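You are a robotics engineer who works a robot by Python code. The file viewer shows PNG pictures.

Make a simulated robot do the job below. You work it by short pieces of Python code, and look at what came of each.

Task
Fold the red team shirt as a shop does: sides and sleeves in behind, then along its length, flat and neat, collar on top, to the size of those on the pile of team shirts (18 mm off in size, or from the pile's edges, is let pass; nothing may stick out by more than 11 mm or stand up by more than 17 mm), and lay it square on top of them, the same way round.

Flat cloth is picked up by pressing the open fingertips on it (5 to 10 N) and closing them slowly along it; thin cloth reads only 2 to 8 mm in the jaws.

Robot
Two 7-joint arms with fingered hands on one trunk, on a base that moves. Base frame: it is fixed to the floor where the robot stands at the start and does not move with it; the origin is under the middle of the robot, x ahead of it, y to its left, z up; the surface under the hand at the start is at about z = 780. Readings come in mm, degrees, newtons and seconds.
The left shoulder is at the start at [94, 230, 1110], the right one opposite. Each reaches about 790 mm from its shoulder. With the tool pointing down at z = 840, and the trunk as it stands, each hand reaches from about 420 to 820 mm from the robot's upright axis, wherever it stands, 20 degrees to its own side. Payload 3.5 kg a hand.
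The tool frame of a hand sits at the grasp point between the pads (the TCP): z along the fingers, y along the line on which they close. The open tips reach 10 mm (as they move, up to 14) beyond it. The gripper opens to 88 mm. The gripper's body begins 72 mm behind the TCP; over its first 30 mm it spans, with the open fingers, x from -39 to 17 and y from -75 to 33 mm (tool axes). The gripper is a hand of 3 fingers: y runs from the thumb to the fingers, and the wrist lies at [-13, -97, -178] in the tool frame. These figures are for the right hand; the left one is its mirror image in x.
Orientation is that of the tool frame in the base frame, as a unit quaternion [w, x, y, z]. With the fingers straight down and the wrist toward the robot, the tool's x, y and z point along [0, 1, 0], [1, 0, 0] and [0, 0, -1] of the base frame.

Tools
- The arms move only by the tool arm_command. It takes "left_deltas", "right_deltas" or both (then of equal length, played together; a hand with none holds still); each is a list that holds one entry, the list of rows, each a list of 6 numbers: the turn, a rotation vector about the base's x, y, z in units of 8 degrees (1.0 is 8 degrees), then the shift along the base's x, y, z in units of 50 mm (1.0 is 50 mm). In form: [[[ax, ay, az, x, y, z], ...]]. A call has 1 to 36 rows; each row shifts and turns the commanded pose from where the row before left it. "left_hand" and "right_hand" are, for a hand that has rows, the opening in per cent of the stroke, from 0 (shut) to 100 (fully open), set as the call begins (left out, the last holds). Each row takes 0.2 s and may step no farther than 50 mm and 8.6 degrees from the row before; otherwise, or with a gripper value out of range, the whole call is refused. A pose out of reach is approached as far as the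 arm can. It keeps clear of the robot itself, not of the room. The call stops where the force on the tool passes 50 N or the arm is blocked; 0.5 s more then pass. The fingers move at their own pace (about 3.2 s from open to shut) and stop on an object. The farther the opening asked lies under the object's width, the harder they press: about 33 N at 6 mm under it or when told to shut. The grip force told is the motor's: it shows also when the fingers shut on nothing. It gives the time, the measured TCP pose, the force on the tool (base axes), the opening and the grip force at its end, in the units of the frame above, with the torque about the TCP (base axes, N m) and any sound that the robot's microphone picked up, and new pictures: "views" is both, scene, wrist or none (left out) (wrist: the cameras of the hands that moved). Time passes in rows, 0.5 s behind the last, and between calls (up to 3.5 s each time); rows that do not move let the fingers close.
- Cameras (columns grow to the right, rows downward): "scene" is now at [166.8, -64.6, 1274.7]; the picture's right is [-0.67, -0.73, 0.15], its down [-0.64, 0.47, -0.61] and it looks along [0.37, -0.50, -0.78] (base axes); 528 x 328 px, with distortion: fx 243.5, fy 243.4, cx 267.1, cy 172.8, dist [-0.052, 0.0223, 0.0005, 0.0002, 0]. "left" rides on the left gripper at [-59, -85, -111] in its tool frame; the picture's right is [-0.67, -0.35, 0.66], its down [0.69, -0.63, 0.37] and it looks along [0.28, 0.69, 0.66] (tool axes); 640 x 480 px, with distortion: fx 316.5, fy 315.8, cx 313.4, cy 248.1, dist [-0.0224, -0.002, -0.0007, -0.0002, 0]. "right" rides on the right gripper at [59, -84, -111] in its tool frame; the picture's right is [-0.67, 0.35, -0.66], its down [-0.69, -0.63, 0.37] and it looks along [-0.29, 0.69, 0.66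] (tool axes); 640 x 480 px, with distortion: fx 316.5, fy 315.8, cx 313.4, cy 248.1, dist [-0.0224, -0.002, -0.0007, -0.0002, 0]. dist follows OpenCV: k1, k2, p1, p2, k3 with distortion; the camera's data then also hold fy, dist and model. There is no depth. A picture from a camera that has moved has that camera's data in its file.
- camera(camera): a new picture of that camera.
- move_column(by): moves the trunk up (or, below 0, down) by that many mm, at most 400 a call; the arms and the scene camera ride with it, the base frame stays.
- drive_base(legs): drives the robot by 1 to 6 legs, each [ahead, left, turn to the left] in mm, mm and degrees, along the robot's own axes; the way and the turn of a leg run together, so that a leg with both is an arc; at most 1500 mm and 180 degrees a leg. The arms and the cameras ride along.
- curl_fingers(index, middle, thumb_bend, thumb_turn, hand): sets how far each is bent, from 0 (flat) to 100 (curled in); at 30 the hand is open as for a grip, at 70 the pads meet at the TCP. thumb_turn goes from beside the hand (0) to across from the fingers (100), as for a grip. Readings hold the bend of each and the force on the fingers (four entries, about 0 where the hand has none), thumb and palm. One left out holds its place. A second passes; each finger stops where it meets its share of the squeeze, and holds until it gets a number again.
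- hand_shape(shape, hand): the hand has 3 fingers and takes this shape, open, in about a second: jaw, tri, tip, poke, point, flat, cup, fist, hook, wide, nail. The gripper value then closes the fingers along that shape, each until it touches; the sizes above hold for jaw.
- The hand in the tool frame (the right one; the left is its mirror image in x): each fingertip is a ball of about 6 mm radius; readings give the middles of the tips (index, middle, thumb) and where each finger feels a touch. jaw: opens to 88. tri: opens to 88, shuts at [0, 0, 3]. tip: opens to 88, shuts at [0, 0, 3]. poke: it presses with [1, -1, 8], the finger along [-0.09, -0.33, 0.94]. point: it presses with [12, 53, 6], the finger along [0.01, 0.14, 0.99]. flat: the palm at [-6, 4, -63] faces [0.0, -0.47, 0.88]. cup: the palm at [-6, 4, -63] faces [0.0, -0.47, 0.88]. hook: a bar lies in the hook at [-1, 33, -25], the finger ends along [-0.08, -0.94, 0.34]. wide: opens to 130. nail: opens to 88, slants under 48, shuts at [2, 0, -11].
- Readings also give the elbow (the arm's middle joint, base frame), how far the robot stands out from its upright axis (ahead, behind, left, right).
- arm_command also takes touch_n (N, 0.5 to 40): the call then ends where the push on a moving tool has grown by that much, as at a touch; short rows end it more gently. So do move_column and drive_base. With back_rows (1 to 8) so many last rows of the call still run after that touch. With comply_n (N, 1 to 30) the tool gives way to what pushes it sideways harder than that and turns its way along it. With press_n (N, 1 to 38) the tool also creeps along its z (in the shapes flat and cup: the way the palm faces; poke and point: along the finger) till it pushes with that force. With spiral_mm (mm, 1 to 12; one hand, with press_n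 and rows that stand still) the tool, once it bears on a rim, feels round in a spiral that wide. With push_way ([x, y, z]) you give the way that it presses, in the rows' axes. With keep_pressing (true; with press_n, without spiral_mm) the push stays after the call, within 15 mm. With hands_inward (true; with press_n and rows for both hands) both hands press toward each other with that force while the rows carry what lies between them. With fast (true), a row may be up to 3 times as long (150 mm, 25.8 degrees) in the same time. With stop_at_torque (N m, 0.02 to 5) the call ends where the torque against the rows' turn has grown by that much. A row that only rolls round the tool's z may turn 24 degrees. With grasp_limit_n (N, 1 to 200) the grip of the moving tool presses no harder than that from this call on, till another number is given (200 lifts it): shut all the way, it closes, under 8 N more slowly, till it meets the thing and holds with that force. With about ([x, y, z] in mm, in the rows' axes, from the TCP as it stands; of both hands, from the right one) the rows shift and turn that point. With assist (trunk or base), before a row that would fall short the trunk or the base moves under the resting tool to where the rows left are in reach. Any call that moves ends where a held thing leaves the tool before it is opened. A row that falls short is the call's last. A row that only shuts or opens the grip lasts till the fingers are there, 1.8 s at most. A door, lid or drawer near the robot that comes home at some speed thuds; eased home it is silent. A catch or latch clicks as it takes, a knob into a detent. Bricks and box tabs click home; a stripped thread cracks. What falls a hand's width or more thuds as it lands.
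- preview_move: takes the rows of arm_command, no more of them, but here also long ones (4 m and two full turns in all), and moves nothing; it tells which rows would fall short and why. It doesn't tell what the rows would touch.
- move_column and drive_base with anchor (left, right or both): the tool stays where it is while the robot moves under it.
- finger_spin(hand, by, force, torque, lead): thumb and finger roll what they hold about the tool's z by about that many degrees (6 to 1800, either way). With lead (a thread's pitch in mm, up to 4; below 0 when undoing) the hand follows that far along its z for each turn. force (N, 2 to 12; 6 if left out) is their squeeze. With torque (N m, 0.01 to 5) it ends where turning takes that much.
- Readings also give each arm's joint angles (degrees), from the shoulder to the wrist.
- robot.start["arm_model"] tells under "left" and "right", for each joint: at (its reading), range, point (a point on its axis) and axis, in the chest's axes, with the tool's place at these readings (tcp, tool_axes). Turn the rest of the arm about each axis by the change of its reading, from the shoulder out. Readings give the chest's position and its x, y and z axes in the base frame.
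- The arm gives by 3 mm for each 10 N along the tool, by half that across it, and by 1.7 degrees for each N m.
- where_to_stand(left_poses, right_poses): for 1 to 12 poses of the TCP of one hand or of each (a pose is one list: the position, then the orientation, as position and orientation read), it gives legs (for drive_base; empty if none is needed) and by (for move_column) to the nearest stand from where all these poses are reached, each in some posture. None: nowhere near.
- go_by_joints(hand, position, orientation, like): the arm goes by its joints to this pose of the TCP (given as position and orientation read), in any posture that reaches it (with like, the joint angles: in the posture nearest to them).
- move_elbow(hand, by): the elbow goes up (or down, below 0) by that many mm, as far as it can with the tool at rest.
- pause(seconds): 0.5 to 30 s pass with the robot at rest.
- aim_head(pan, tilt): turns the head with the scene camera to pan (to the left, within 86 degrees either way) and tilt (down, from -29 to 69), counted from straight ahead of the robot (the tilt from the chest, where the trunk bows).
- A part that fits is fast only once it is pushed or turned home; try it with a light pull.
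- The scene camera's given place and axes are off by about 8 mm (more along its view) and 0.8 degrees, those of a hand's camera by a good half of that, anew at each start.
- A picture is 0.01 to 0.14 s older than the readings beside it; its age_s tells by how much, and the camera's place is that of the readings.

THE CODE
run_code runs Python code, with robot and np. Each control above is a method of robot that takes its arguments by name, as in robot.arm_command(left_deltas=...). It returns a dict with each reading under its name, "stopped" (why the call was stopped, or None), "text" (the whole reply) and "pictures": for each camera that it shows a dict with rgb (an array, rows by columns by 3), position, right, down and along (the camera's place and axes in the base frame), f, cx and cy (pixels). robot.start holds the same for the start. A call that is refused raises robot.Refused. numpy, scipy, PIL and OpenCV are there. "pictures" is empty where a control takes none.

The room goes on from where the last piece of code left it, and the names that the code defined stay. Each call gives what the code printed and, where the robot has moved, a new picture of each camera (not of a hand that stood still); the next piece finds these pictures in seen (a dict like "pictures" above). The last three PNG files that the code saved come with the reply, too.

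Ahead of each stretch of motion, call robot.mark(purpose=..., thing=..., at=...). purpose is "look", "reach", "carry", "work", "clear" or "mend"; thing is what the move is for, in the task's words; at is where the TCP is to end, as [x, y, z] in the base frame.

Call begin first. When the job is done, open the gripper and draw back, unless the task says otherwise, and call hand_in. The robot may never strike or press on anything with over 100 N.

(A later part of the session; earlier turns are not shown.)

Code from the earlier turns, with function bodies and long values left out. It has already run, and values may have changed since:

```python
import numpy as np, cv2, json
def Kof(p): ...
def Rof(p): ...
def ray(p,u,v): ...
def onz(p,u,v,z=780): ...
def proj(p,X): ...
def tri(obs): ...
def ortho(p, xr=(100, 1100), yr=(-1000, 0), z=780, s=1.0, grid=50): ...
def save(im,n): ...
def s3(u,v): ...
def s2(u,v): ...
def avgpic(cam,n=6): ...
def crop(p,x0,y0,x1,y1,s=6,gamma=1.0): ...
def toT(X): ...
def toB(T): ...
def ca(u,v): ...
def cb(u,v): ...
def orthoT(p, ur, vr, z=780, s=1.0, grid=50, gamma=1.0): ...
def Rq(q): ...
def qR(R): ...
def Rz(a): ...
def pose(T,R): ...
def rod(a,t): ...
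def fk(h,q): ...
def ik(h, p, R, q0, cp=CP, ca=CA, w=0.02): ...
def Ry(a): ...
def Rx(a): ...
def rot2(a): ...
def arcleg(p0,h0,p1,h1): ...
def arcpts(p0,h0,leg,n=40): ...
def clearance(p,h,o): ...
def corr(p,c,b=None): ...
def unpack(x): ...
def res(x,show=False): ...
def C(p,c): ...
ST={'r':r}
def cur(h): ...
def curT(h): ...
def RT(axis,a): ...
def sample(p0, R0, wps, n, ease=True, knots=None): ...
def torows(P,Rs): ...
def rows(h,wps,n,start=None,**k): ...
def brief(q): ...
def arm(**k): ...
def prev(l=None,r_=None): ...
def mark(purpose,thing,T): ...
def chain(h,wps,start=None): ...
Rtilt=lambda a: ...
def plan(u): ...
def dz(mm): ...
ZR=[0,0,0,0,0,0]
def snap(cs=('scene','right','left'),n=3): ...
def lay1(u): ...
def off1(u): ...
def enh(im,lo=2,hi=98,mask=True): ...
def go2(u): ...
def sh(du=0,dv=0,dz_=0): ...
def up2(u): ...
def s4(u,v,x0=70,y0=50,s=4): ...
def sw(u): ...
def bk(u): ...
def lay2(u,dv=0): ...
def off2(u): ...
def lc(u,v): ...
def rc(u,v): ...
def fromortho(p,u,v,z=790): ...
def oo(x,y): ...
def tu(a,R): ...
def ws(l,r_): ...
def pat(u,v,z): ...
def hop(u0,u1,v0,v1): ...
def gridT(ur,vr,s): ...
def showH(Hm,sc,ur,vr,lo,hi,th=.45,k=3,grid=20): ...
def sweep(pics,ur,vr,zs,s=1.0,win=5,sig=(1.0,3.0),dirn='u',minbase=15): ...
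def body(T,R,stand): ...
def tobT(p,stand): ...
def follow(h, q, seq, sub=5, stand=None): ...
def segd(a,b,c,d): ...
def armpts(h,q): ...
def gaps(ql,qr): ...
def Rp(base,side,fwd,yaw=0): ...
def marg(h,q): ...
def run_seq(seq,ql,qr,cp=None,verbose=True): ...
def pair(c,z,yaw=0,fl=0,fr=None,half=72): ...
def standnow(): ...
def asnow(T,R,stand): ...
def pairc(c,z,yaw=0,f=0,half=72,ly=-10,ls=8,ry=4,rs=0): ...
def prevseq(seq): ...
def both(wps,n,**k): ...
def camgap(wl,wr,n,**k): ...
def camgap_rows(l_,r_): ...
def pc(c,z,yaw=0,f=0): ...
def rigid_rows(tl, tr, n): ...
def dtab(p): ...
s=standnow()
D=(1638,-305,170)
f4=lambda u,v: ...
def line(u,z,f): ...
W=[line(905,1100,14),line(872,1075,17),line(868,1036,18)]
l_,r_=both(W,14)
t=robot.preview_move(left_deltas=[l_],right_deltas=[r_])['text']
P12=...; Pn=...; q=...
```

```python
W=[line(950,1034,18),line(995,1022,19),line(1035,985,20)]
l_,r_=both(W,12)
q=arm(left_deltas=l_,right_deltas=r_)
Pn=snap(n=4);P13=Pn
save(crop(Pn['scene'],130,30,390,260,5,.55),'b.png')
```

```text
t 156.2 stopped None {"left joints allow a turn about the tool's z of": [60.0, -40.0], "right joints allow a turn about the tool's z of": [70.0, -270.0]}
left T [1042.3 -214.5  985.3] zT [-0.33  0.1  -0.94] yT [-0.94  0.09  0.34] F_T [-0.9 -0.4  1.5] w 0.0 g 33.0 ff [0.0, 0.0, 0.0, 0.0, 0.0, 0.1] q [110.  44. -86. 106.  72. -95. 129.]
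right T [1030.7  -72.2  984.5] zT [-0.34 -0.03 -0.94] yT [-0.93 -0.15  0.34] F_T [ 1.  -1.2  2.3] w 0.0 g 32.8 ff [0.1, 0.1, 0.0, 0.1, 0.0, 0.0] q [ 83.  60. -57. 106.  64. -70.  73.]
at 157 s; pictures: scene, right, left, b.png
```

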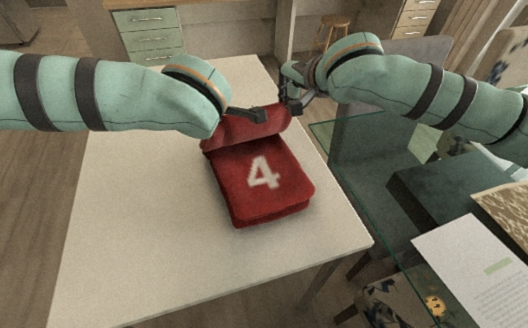

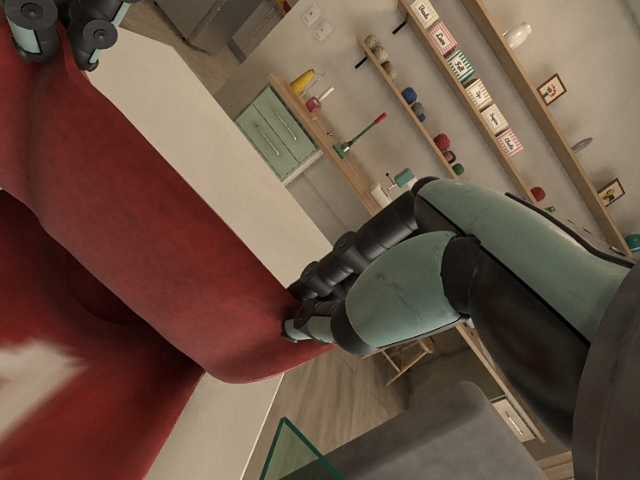

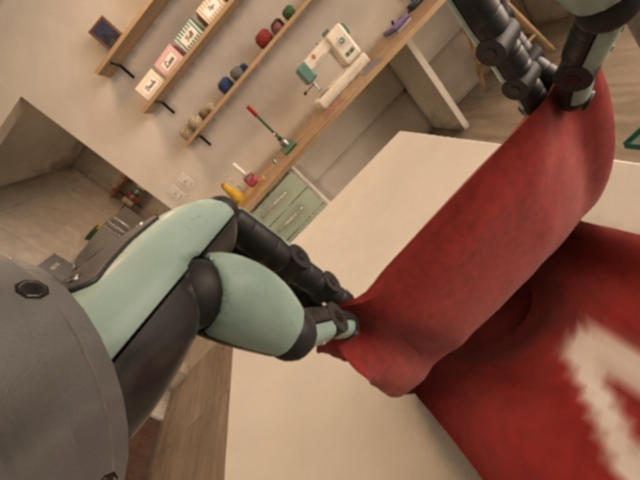

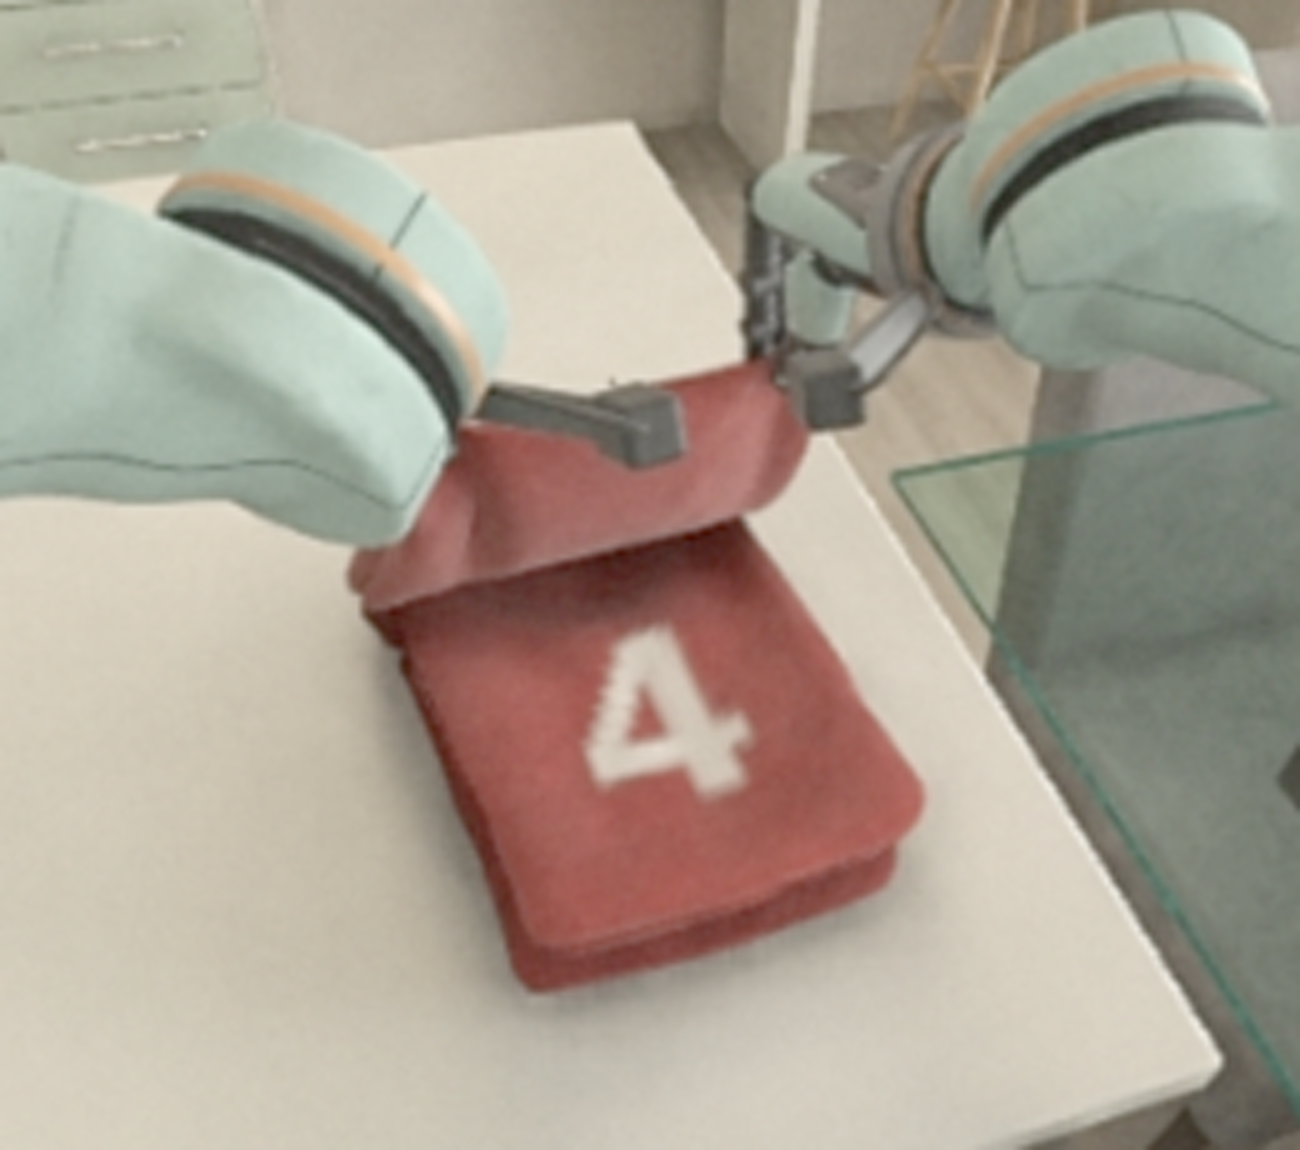

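```python
W=[line(1080,935,24),line(1122,890,28),line(1156,863,30)]
l_,r_=both(W,13);prev(l_,r_)
q=arm(left_deltas=l_,right_deltas=r_)
Pn=snap(n=6);P14=Pn
save(crop(Pn['scene'],150,70,370,260,6,.55),'b.png')
save(np.hstack([crop(Pn['left'],200,0,640,480,1.8,.5),crop(Pn['right'],0,0,440,480,1.8,.5)]),'a.png')
save(orthoT(Pn['scene'],(880,1260),(-300,20),z=850,s=2.8,grid=20,gamma=.6),'c.png')
```

```text
every row is in reach
left fingertips at the last pose, as now bent (base frame): [[1066.0, -495.0, 861.0], [1062.0, -510.0, 860.0], [1074.0, -504.0, 856.0]]
right fingertips at the last pose, as now bent (base frame): [[1090.0, -366.0, 861.0], [1089.0, -352.0, 862.0], [1102.0, -361.0, 855.0]]
t 159.7 stopped None {"left joints allow a turn about the tool's z of": [180.0, -50.0], "right joints allow a turn about the tool's z of": [90.0, -300.0]}
left T [1161.6 -204.7  864.4] zT [-0.48  0.1  -0.87] yT [-0.86  0.1   0.49] F_T [-2.6 -1.6  6.6] w 0.0 g 33.8 ff [0.0, 0.0, 0.1, 0.0, 0.0, 0.0] q [  88.   29.  -88.  121.   62. -138.  164.]
right T [1149.4  -62.   863.3] zT [-0.5  -0.04 -0.87] yT [-0.86 -0.15  0.5 ] F_T [-0.9 -1.6  1.8] w 0.0 g 33.7 ff [0.1, 0.0, 0.0, 0.0, 0.0, 0.0] q [ 52.  67. -56. 132.  21. -68.  94.]
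at 160 s; pictures: scene, right, left, b.png, a.png, c.png
```

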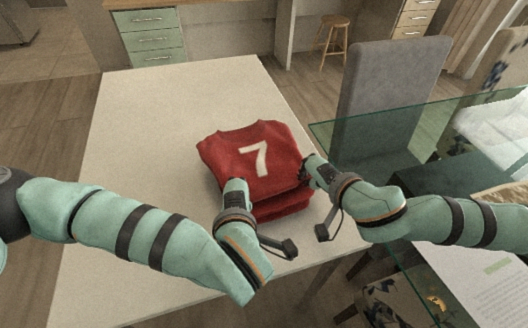

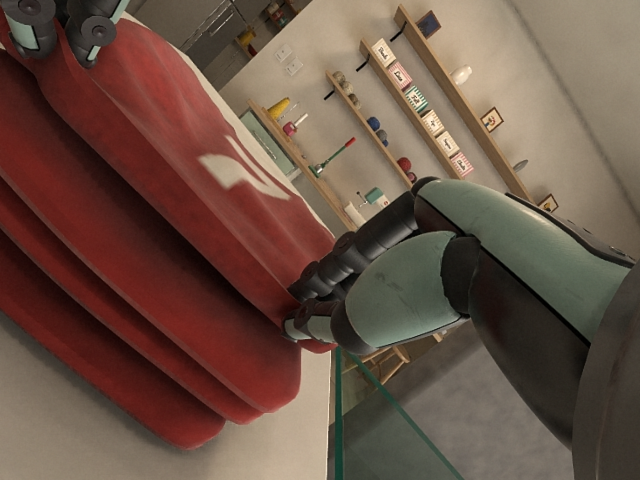

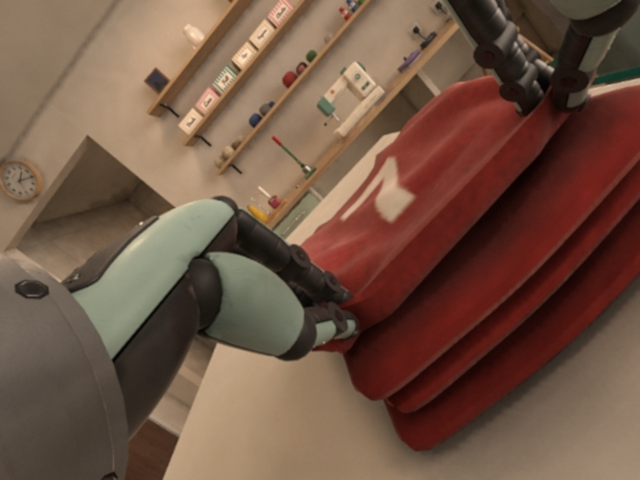

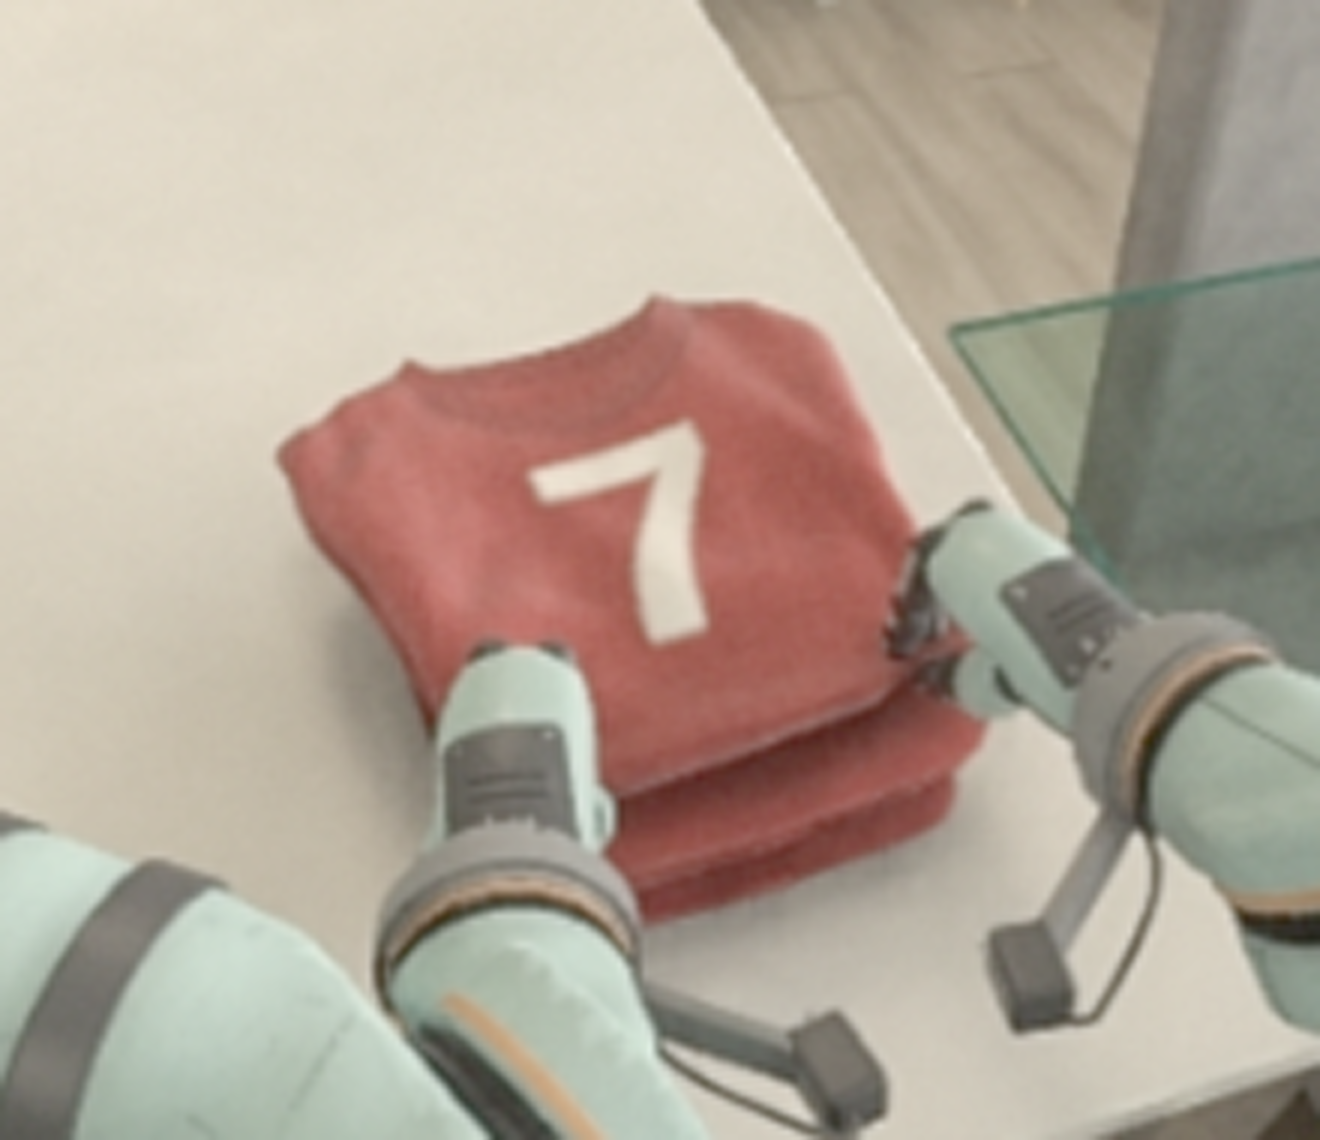

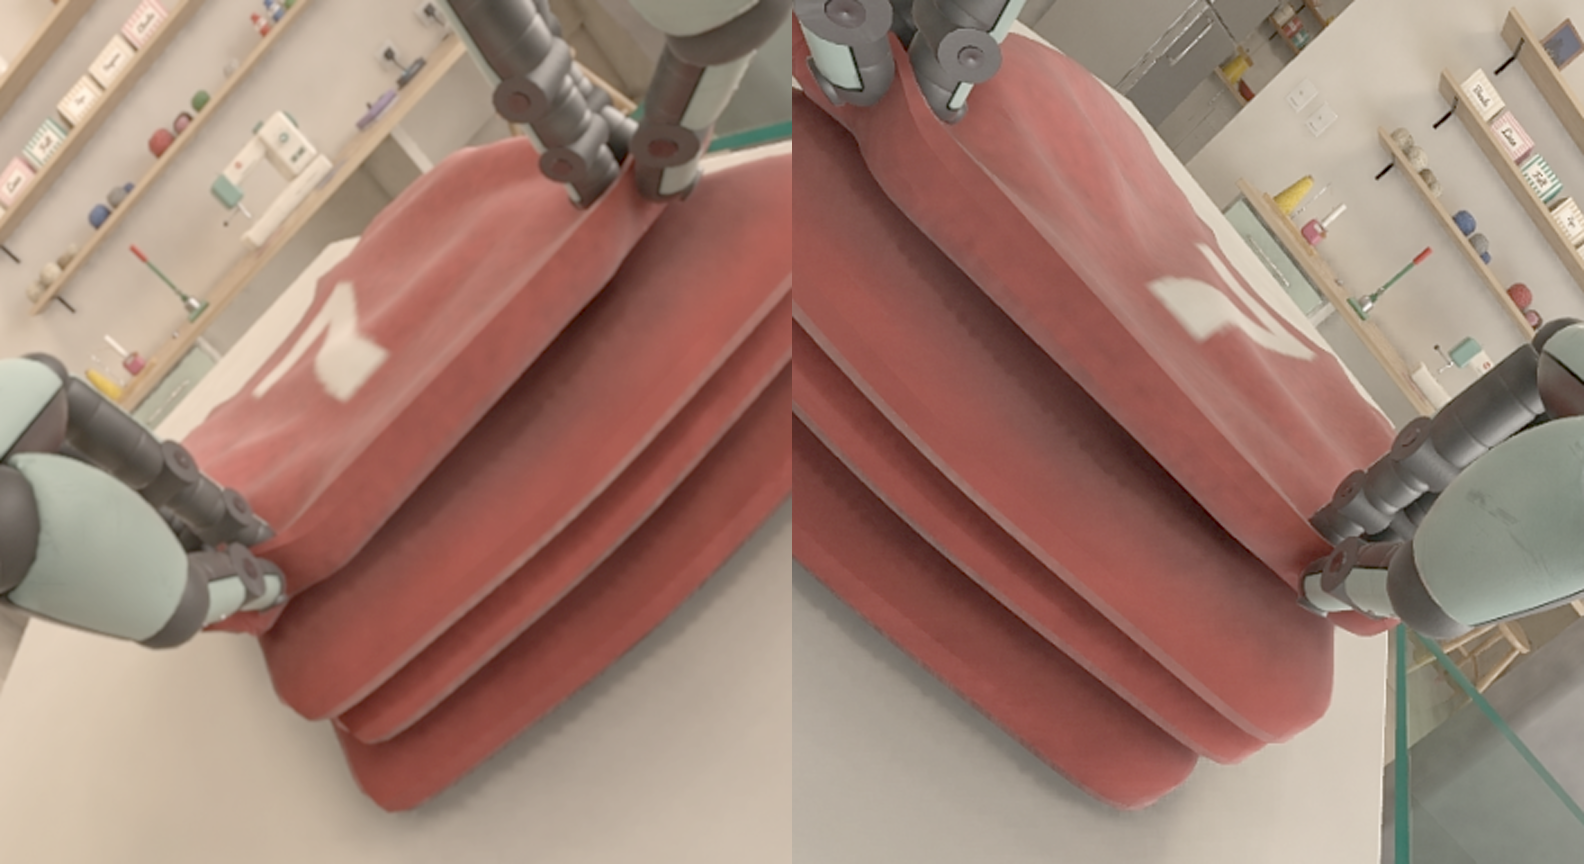

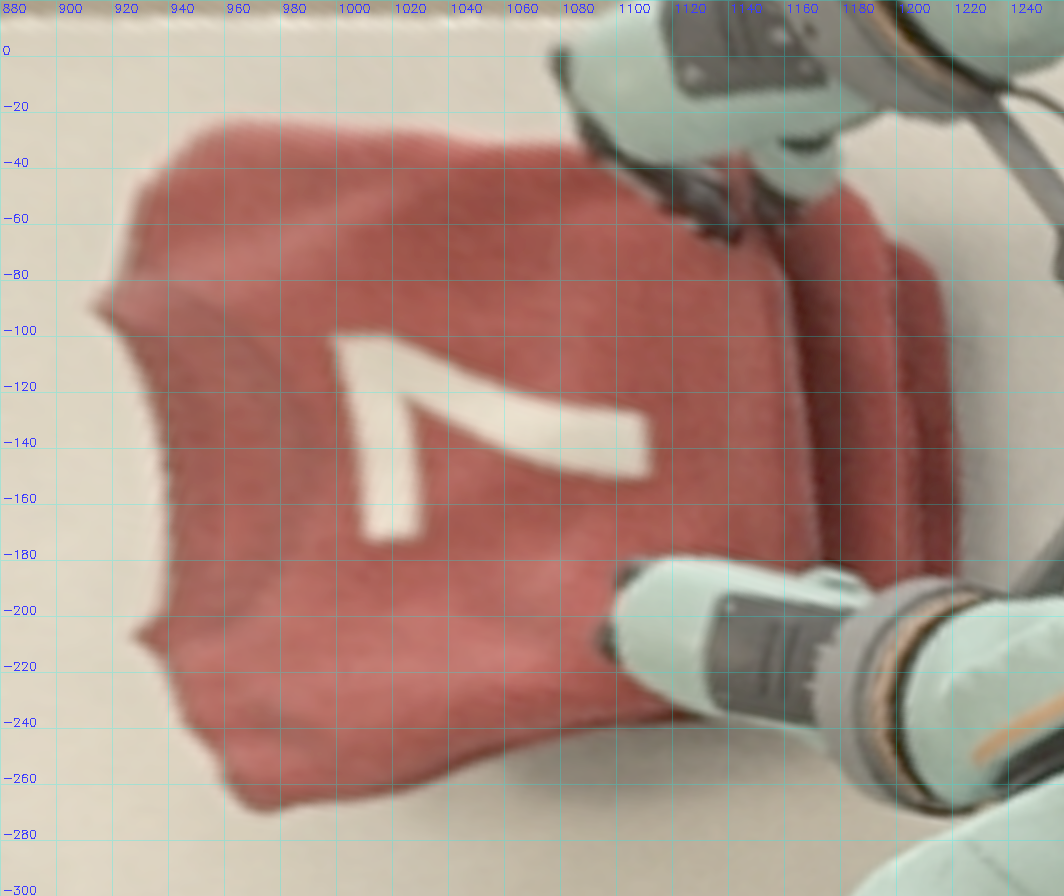

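```python
f6=lambda u,v:(150+(u+.5)/6-.5,70+(v+.5)/6-.5)
p,l,rr=Pn['scene'],Pn['left'],Pn['right']
print(toT(p['position']),toT(l['position']),toT(rr['position']))
for n,o in {'7d':[(p,*f6(692,420)),(l,*lc(347,282)),(rr,*rc(1317,360))],'7a':[(p,*f6(526,470)),(l,*lc(253,396)),(rr,*rc(1199,243))],'7b':[(p,*f6(708,629)),(l,*lc(390,354)),(rr,*rc(1197,338))],'7c':[(p,*f6(652,646)),(l,*lc(347,401)),(rr,*rc(1147,287))]}.items():
    X,e=tri(o);print(n,toT(X).round(1),e)
save(np.hstack([crop(l,280,50,560,300,3.2,.45),crop(rr,100,0,380,250,3.2,.45)]),'a.png')
save(np.hstack([crop(P12['scene'],170,30,290,160,7,.5),crop(P13['scene'],180,80,300,210,7,.5)]),'b.png')
```

```text
[1436.42369679 -249.62465013 1273.17219927] [1306.52000819 -165.74433266  926.46766289] [1285.88618586 -101.1896876   911.52739024]
7d [1012.2 -101.7  862.2] [1.3, 1.4, 1.1]
7a [1016.7 -175.2  856.2] [0.9, 0.5, 1.1]
7b [1115.9 -129.3  856.6] [0.4, 0.7, 0.8]
7c [1115.8 -150.5  855. ] [1.0, 0.2, 1.1]
at 160 s; pictures: a.png, b.png
```

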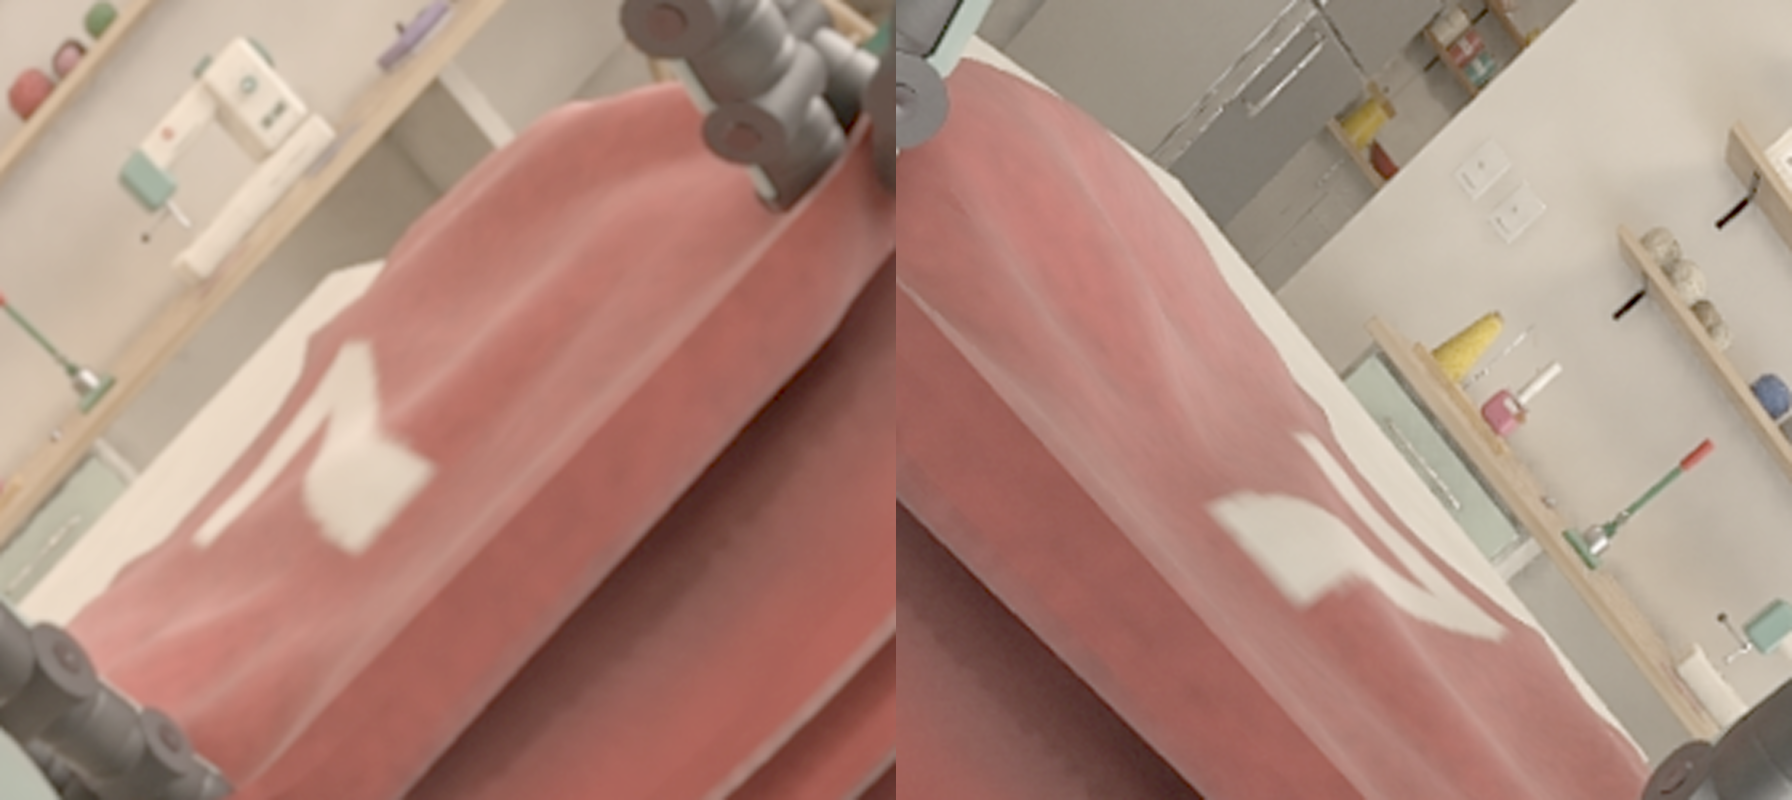

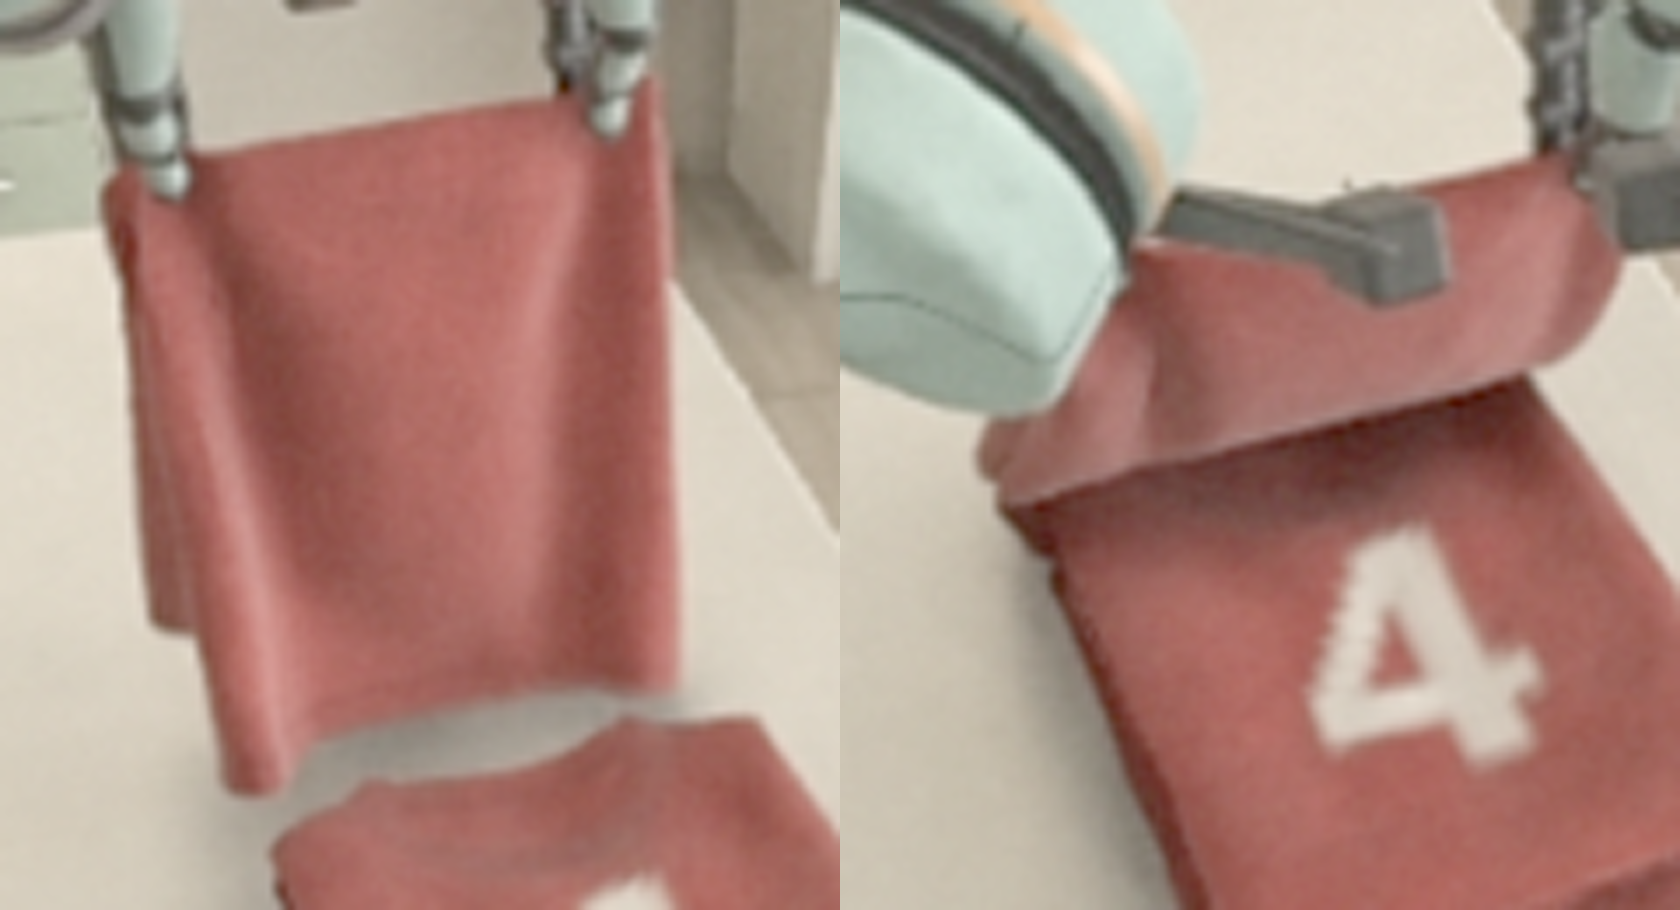

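```python
l_,r_=both([line(1173,865,30)],4)
q=arm(left_deltas=l_,right_deltas=r_)
mark("clear","red team shirt",tuple(line(1190,920,15)[1][0]))
l_,r_=both([line(1187,884,28),line(1185,925,14)],7)
prev(l_,r_)
q=arm(left_deltas=[ZR]*4+l_,right_deltas=[ZR]*4+r_,left_hand=22,right_hand=22)
Pn=snap(n=6);P15=Pn
save(crop(Pn['scene'],150,70,370,260,6,.55),'b.png')
save(np.hstack([crop(Pn['left'],200,0,640,480,1.8,.5),crop(Pn['right'],0,0,440,480,1.8,.5)]),'a.png')
```

```text
t 161.0 stopped None {"left joints allow a turn about the tool's z of": [170.0, -50.0], "right joints allow a turn about the tool's z of": [80.0, -300.0]}
left T [1179.5 -202.6  865. ] zT [-0.48  0.1  -0.87] yT [-0.87  0.1   0.49] F_T [-3.4 -0.5  3.9] w 0.0 g 33.5 ff [0.0, 0.0, 0.0, 0.0, 0.0, 0.0] q [  78.   26.  -81.  123.   60. -147.  160.]
right T [1167.4  -60.9  865.4] zT [-0.5  -0.05 -0.86] yT [-0.85 -0.14  0.5 ] F_T [-0.5 -1.4  1.9] w 0.0 g 33.3 ff [0.0, 0.0, 0.1, 0.0, 0.1, 0.0] q [ 49.  69. -56. 136.  20. -69.  96.]
every row is in reach
left fingertips at the last pose, as now bent (base frame): [[1095.0, -501.0, 921.0], [1091.0, -516.0, 920.0], [1103.0, -509.0, 919.0]]
right fingertips at the last pose, as now bent (base frame): [[1119.0, -371.0, 922.0], [1118.0, -357.0, 922.0], [1132.0, -366.0, 919.0]]
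t 165.5 stopped None {"left joints allow a turn about the tool's z of": [0.0, 0.0], "right joints allow a turn about the tool's z of": [50.0, -300.0]}
left T [1190.7 -202.5  923.2] zT [-0.23  0.12 -0.97] yT [-0.97  0.08  0.25] F_T [ 0.2 -0.3 -0.6] w 18.5 g 0.1 ff [0.0, 0.1, 0.0, 0.0, 0.0, 0.0] q [  80.   26.  -62.  125.   89. -155.  162.]
right T [1177.9  -60.   924.2] zT [-0.24 -0.02 -0.97] yT [-0.96 -0.15  0.24] F_T [ 1.2 -1.   0.4] w 18.5 g 0.0 ff [0.0, 0.1, 0.0, 0.0, 0.0, 0.0] q [ 69.  75. -54. 137.  63. -79.  89.]
at 165 s; pictures: scene, right, left, b.png, a.png
```

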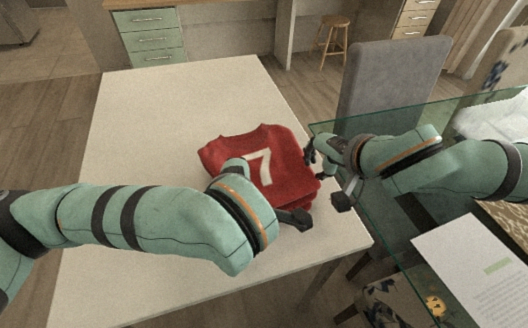

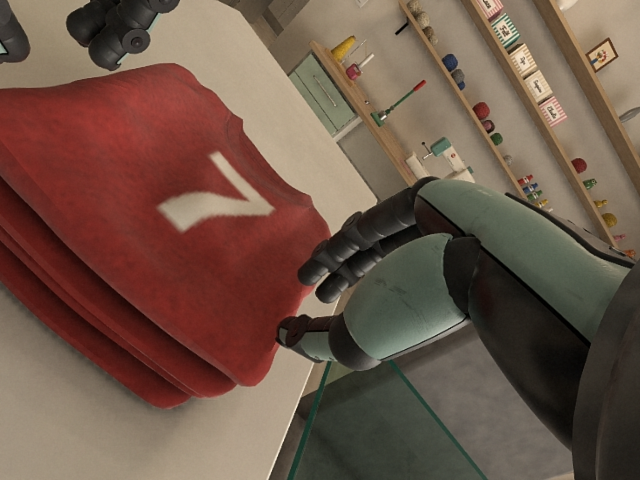

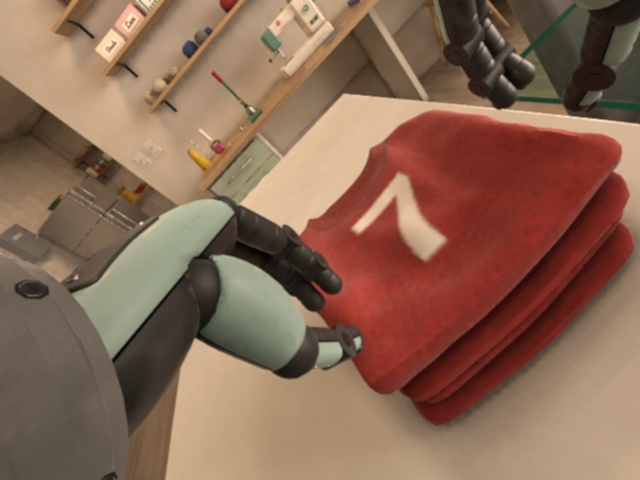

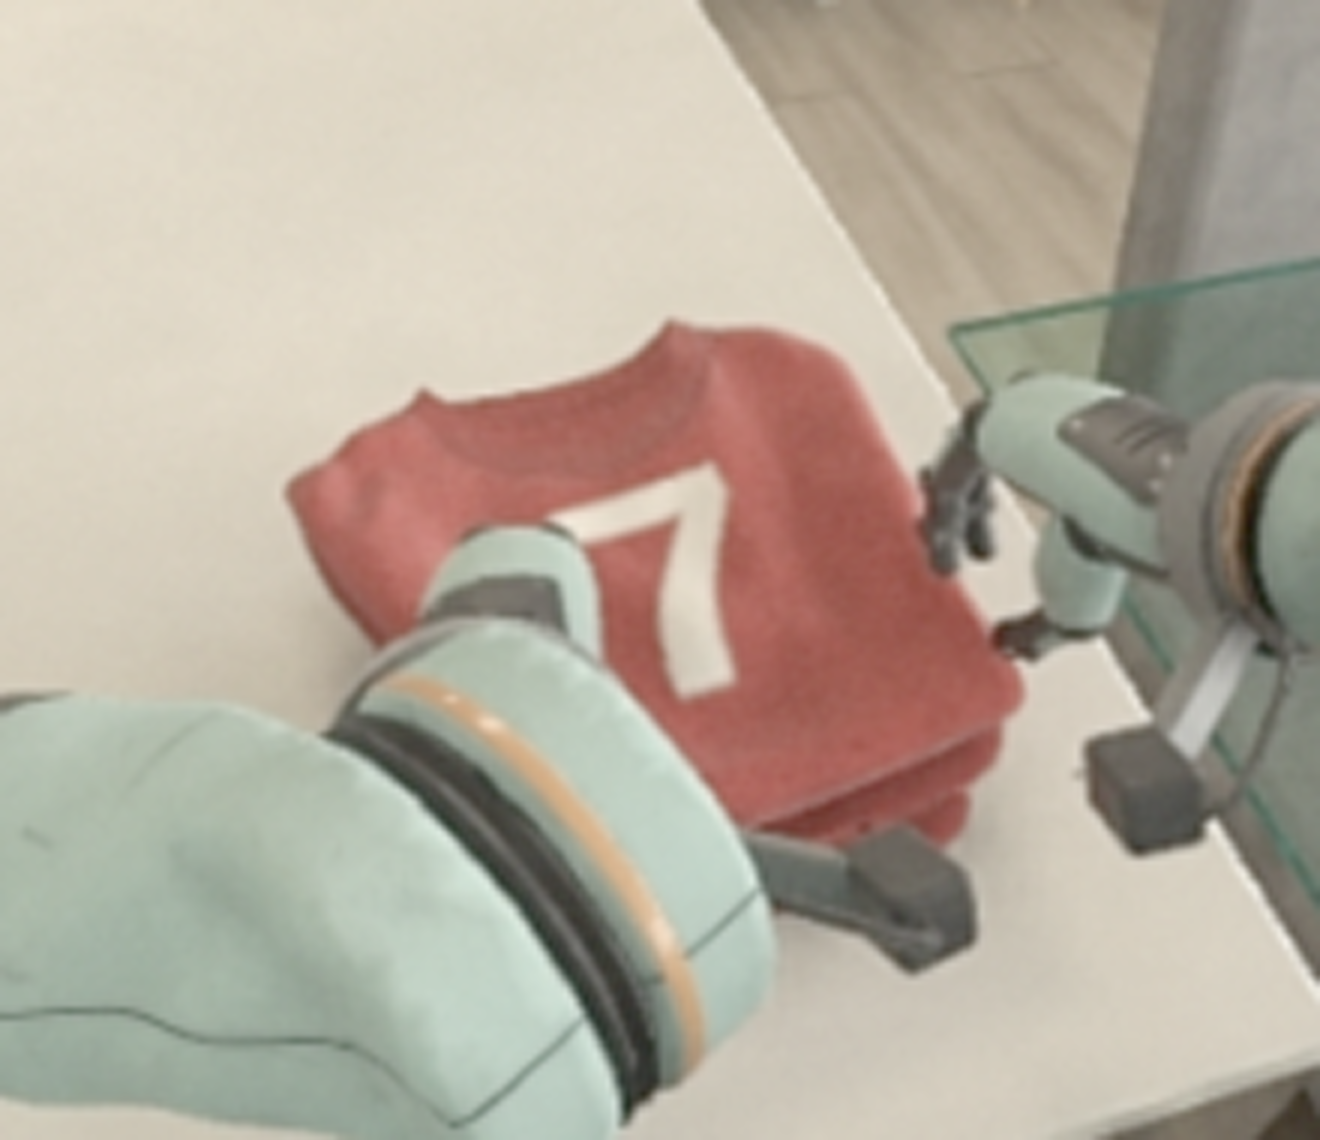

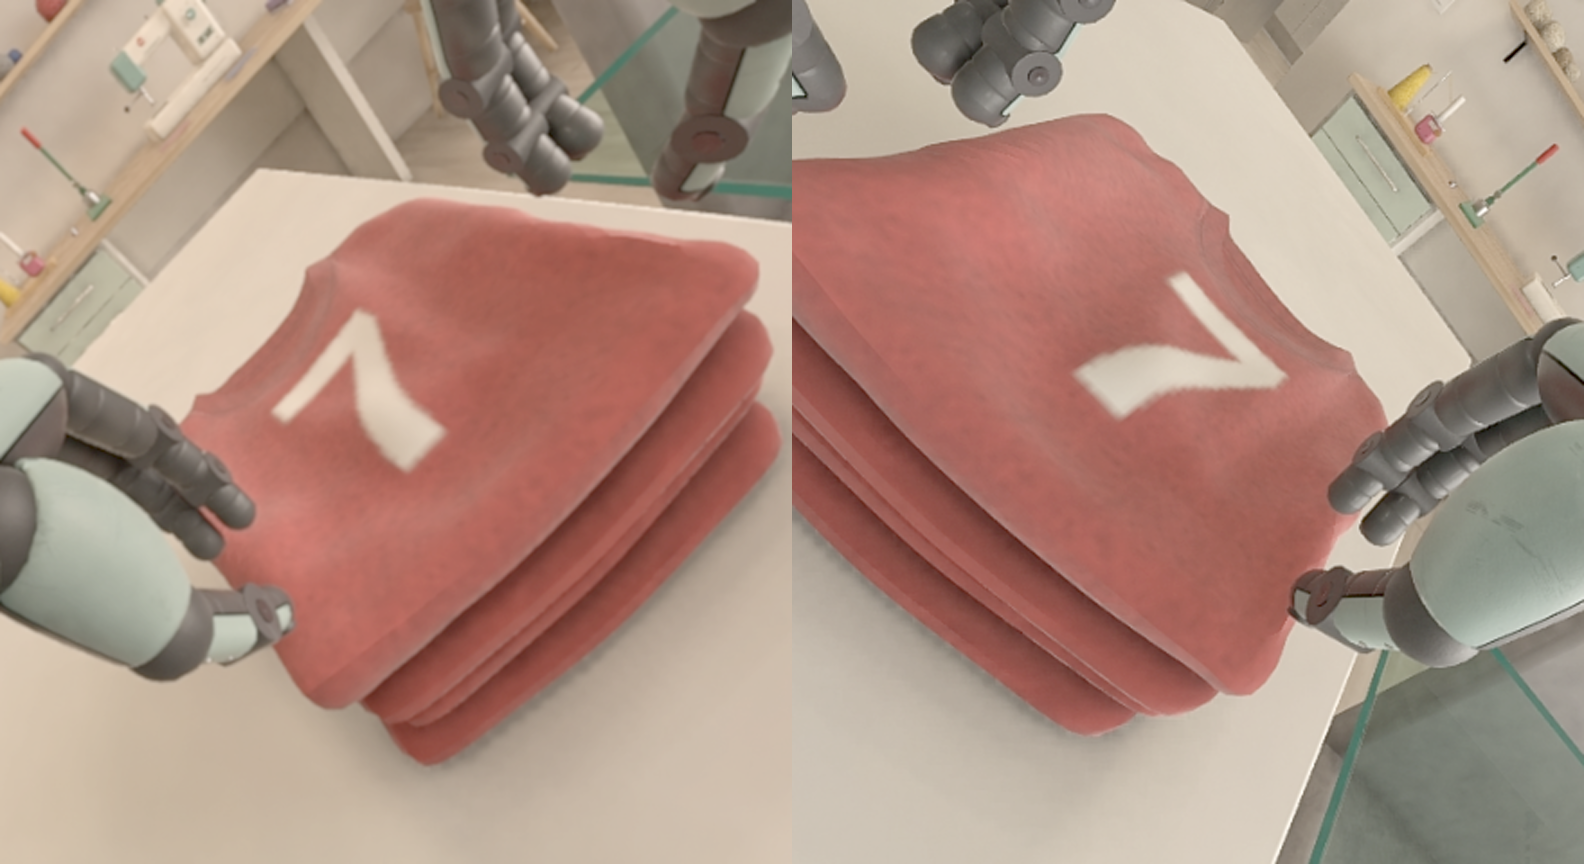

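```python
ur,vr=(920,1220),(-290,0)
Hm,sc,UU,VV=sweep([P15['left'],P15['right']],ur,vr,np.arange(835,890,1.0),dirn='v',win=6);a=showH(Hm,sc,ur,vr,837,882,th=.3,k=3)
b_=orthoT(Pn['scene'],ur,vr,z=862,s=3,grid=20,gamma=.6)
save(np.hstack([a,b_]),'a.png')
save(np.hstack([orthoT(Pn[c],ur,vr,z=862,s=2.8,grid=20,gamma=.6) for c in('left','right')]),'b.png')
p,l,rr=Pn['scene'],Pn['left'],Pn['right']
for n,o in {'colFar':[(p,*f6(671,320)),(l,*lc(307,268)),(rr,*rc(1351,352))],'colNear':[(p,*f6(423,388)),(l,*lc(198,395)),(rr,*rc(1228,214))],'7d':[(p,*f6(712,464)),(l,*lc(360,310)),(rr,*rc(1289,376))],'7b':[(p,*f6(735,680)),(l,*lc(446,431)),(rr,*rc(1119,418))]}.items():
    X,e=tri(o);print(n,toT(X).round(1),e)
```

```text
colFar [940.6 -89.1 856.9] [0.9, 0.4, 1.3]
colNear [ 949.3 -203.8  851.2] [0.3, 0.9, 1.0]
7d [1038.2 -101.6  861.9] [1.3, 1.3, 1.7]
7b [1139.  -126.5  853.2] [0.3, 1.1, 0.9]
at 165 s; pictures: a.png, b.png
```

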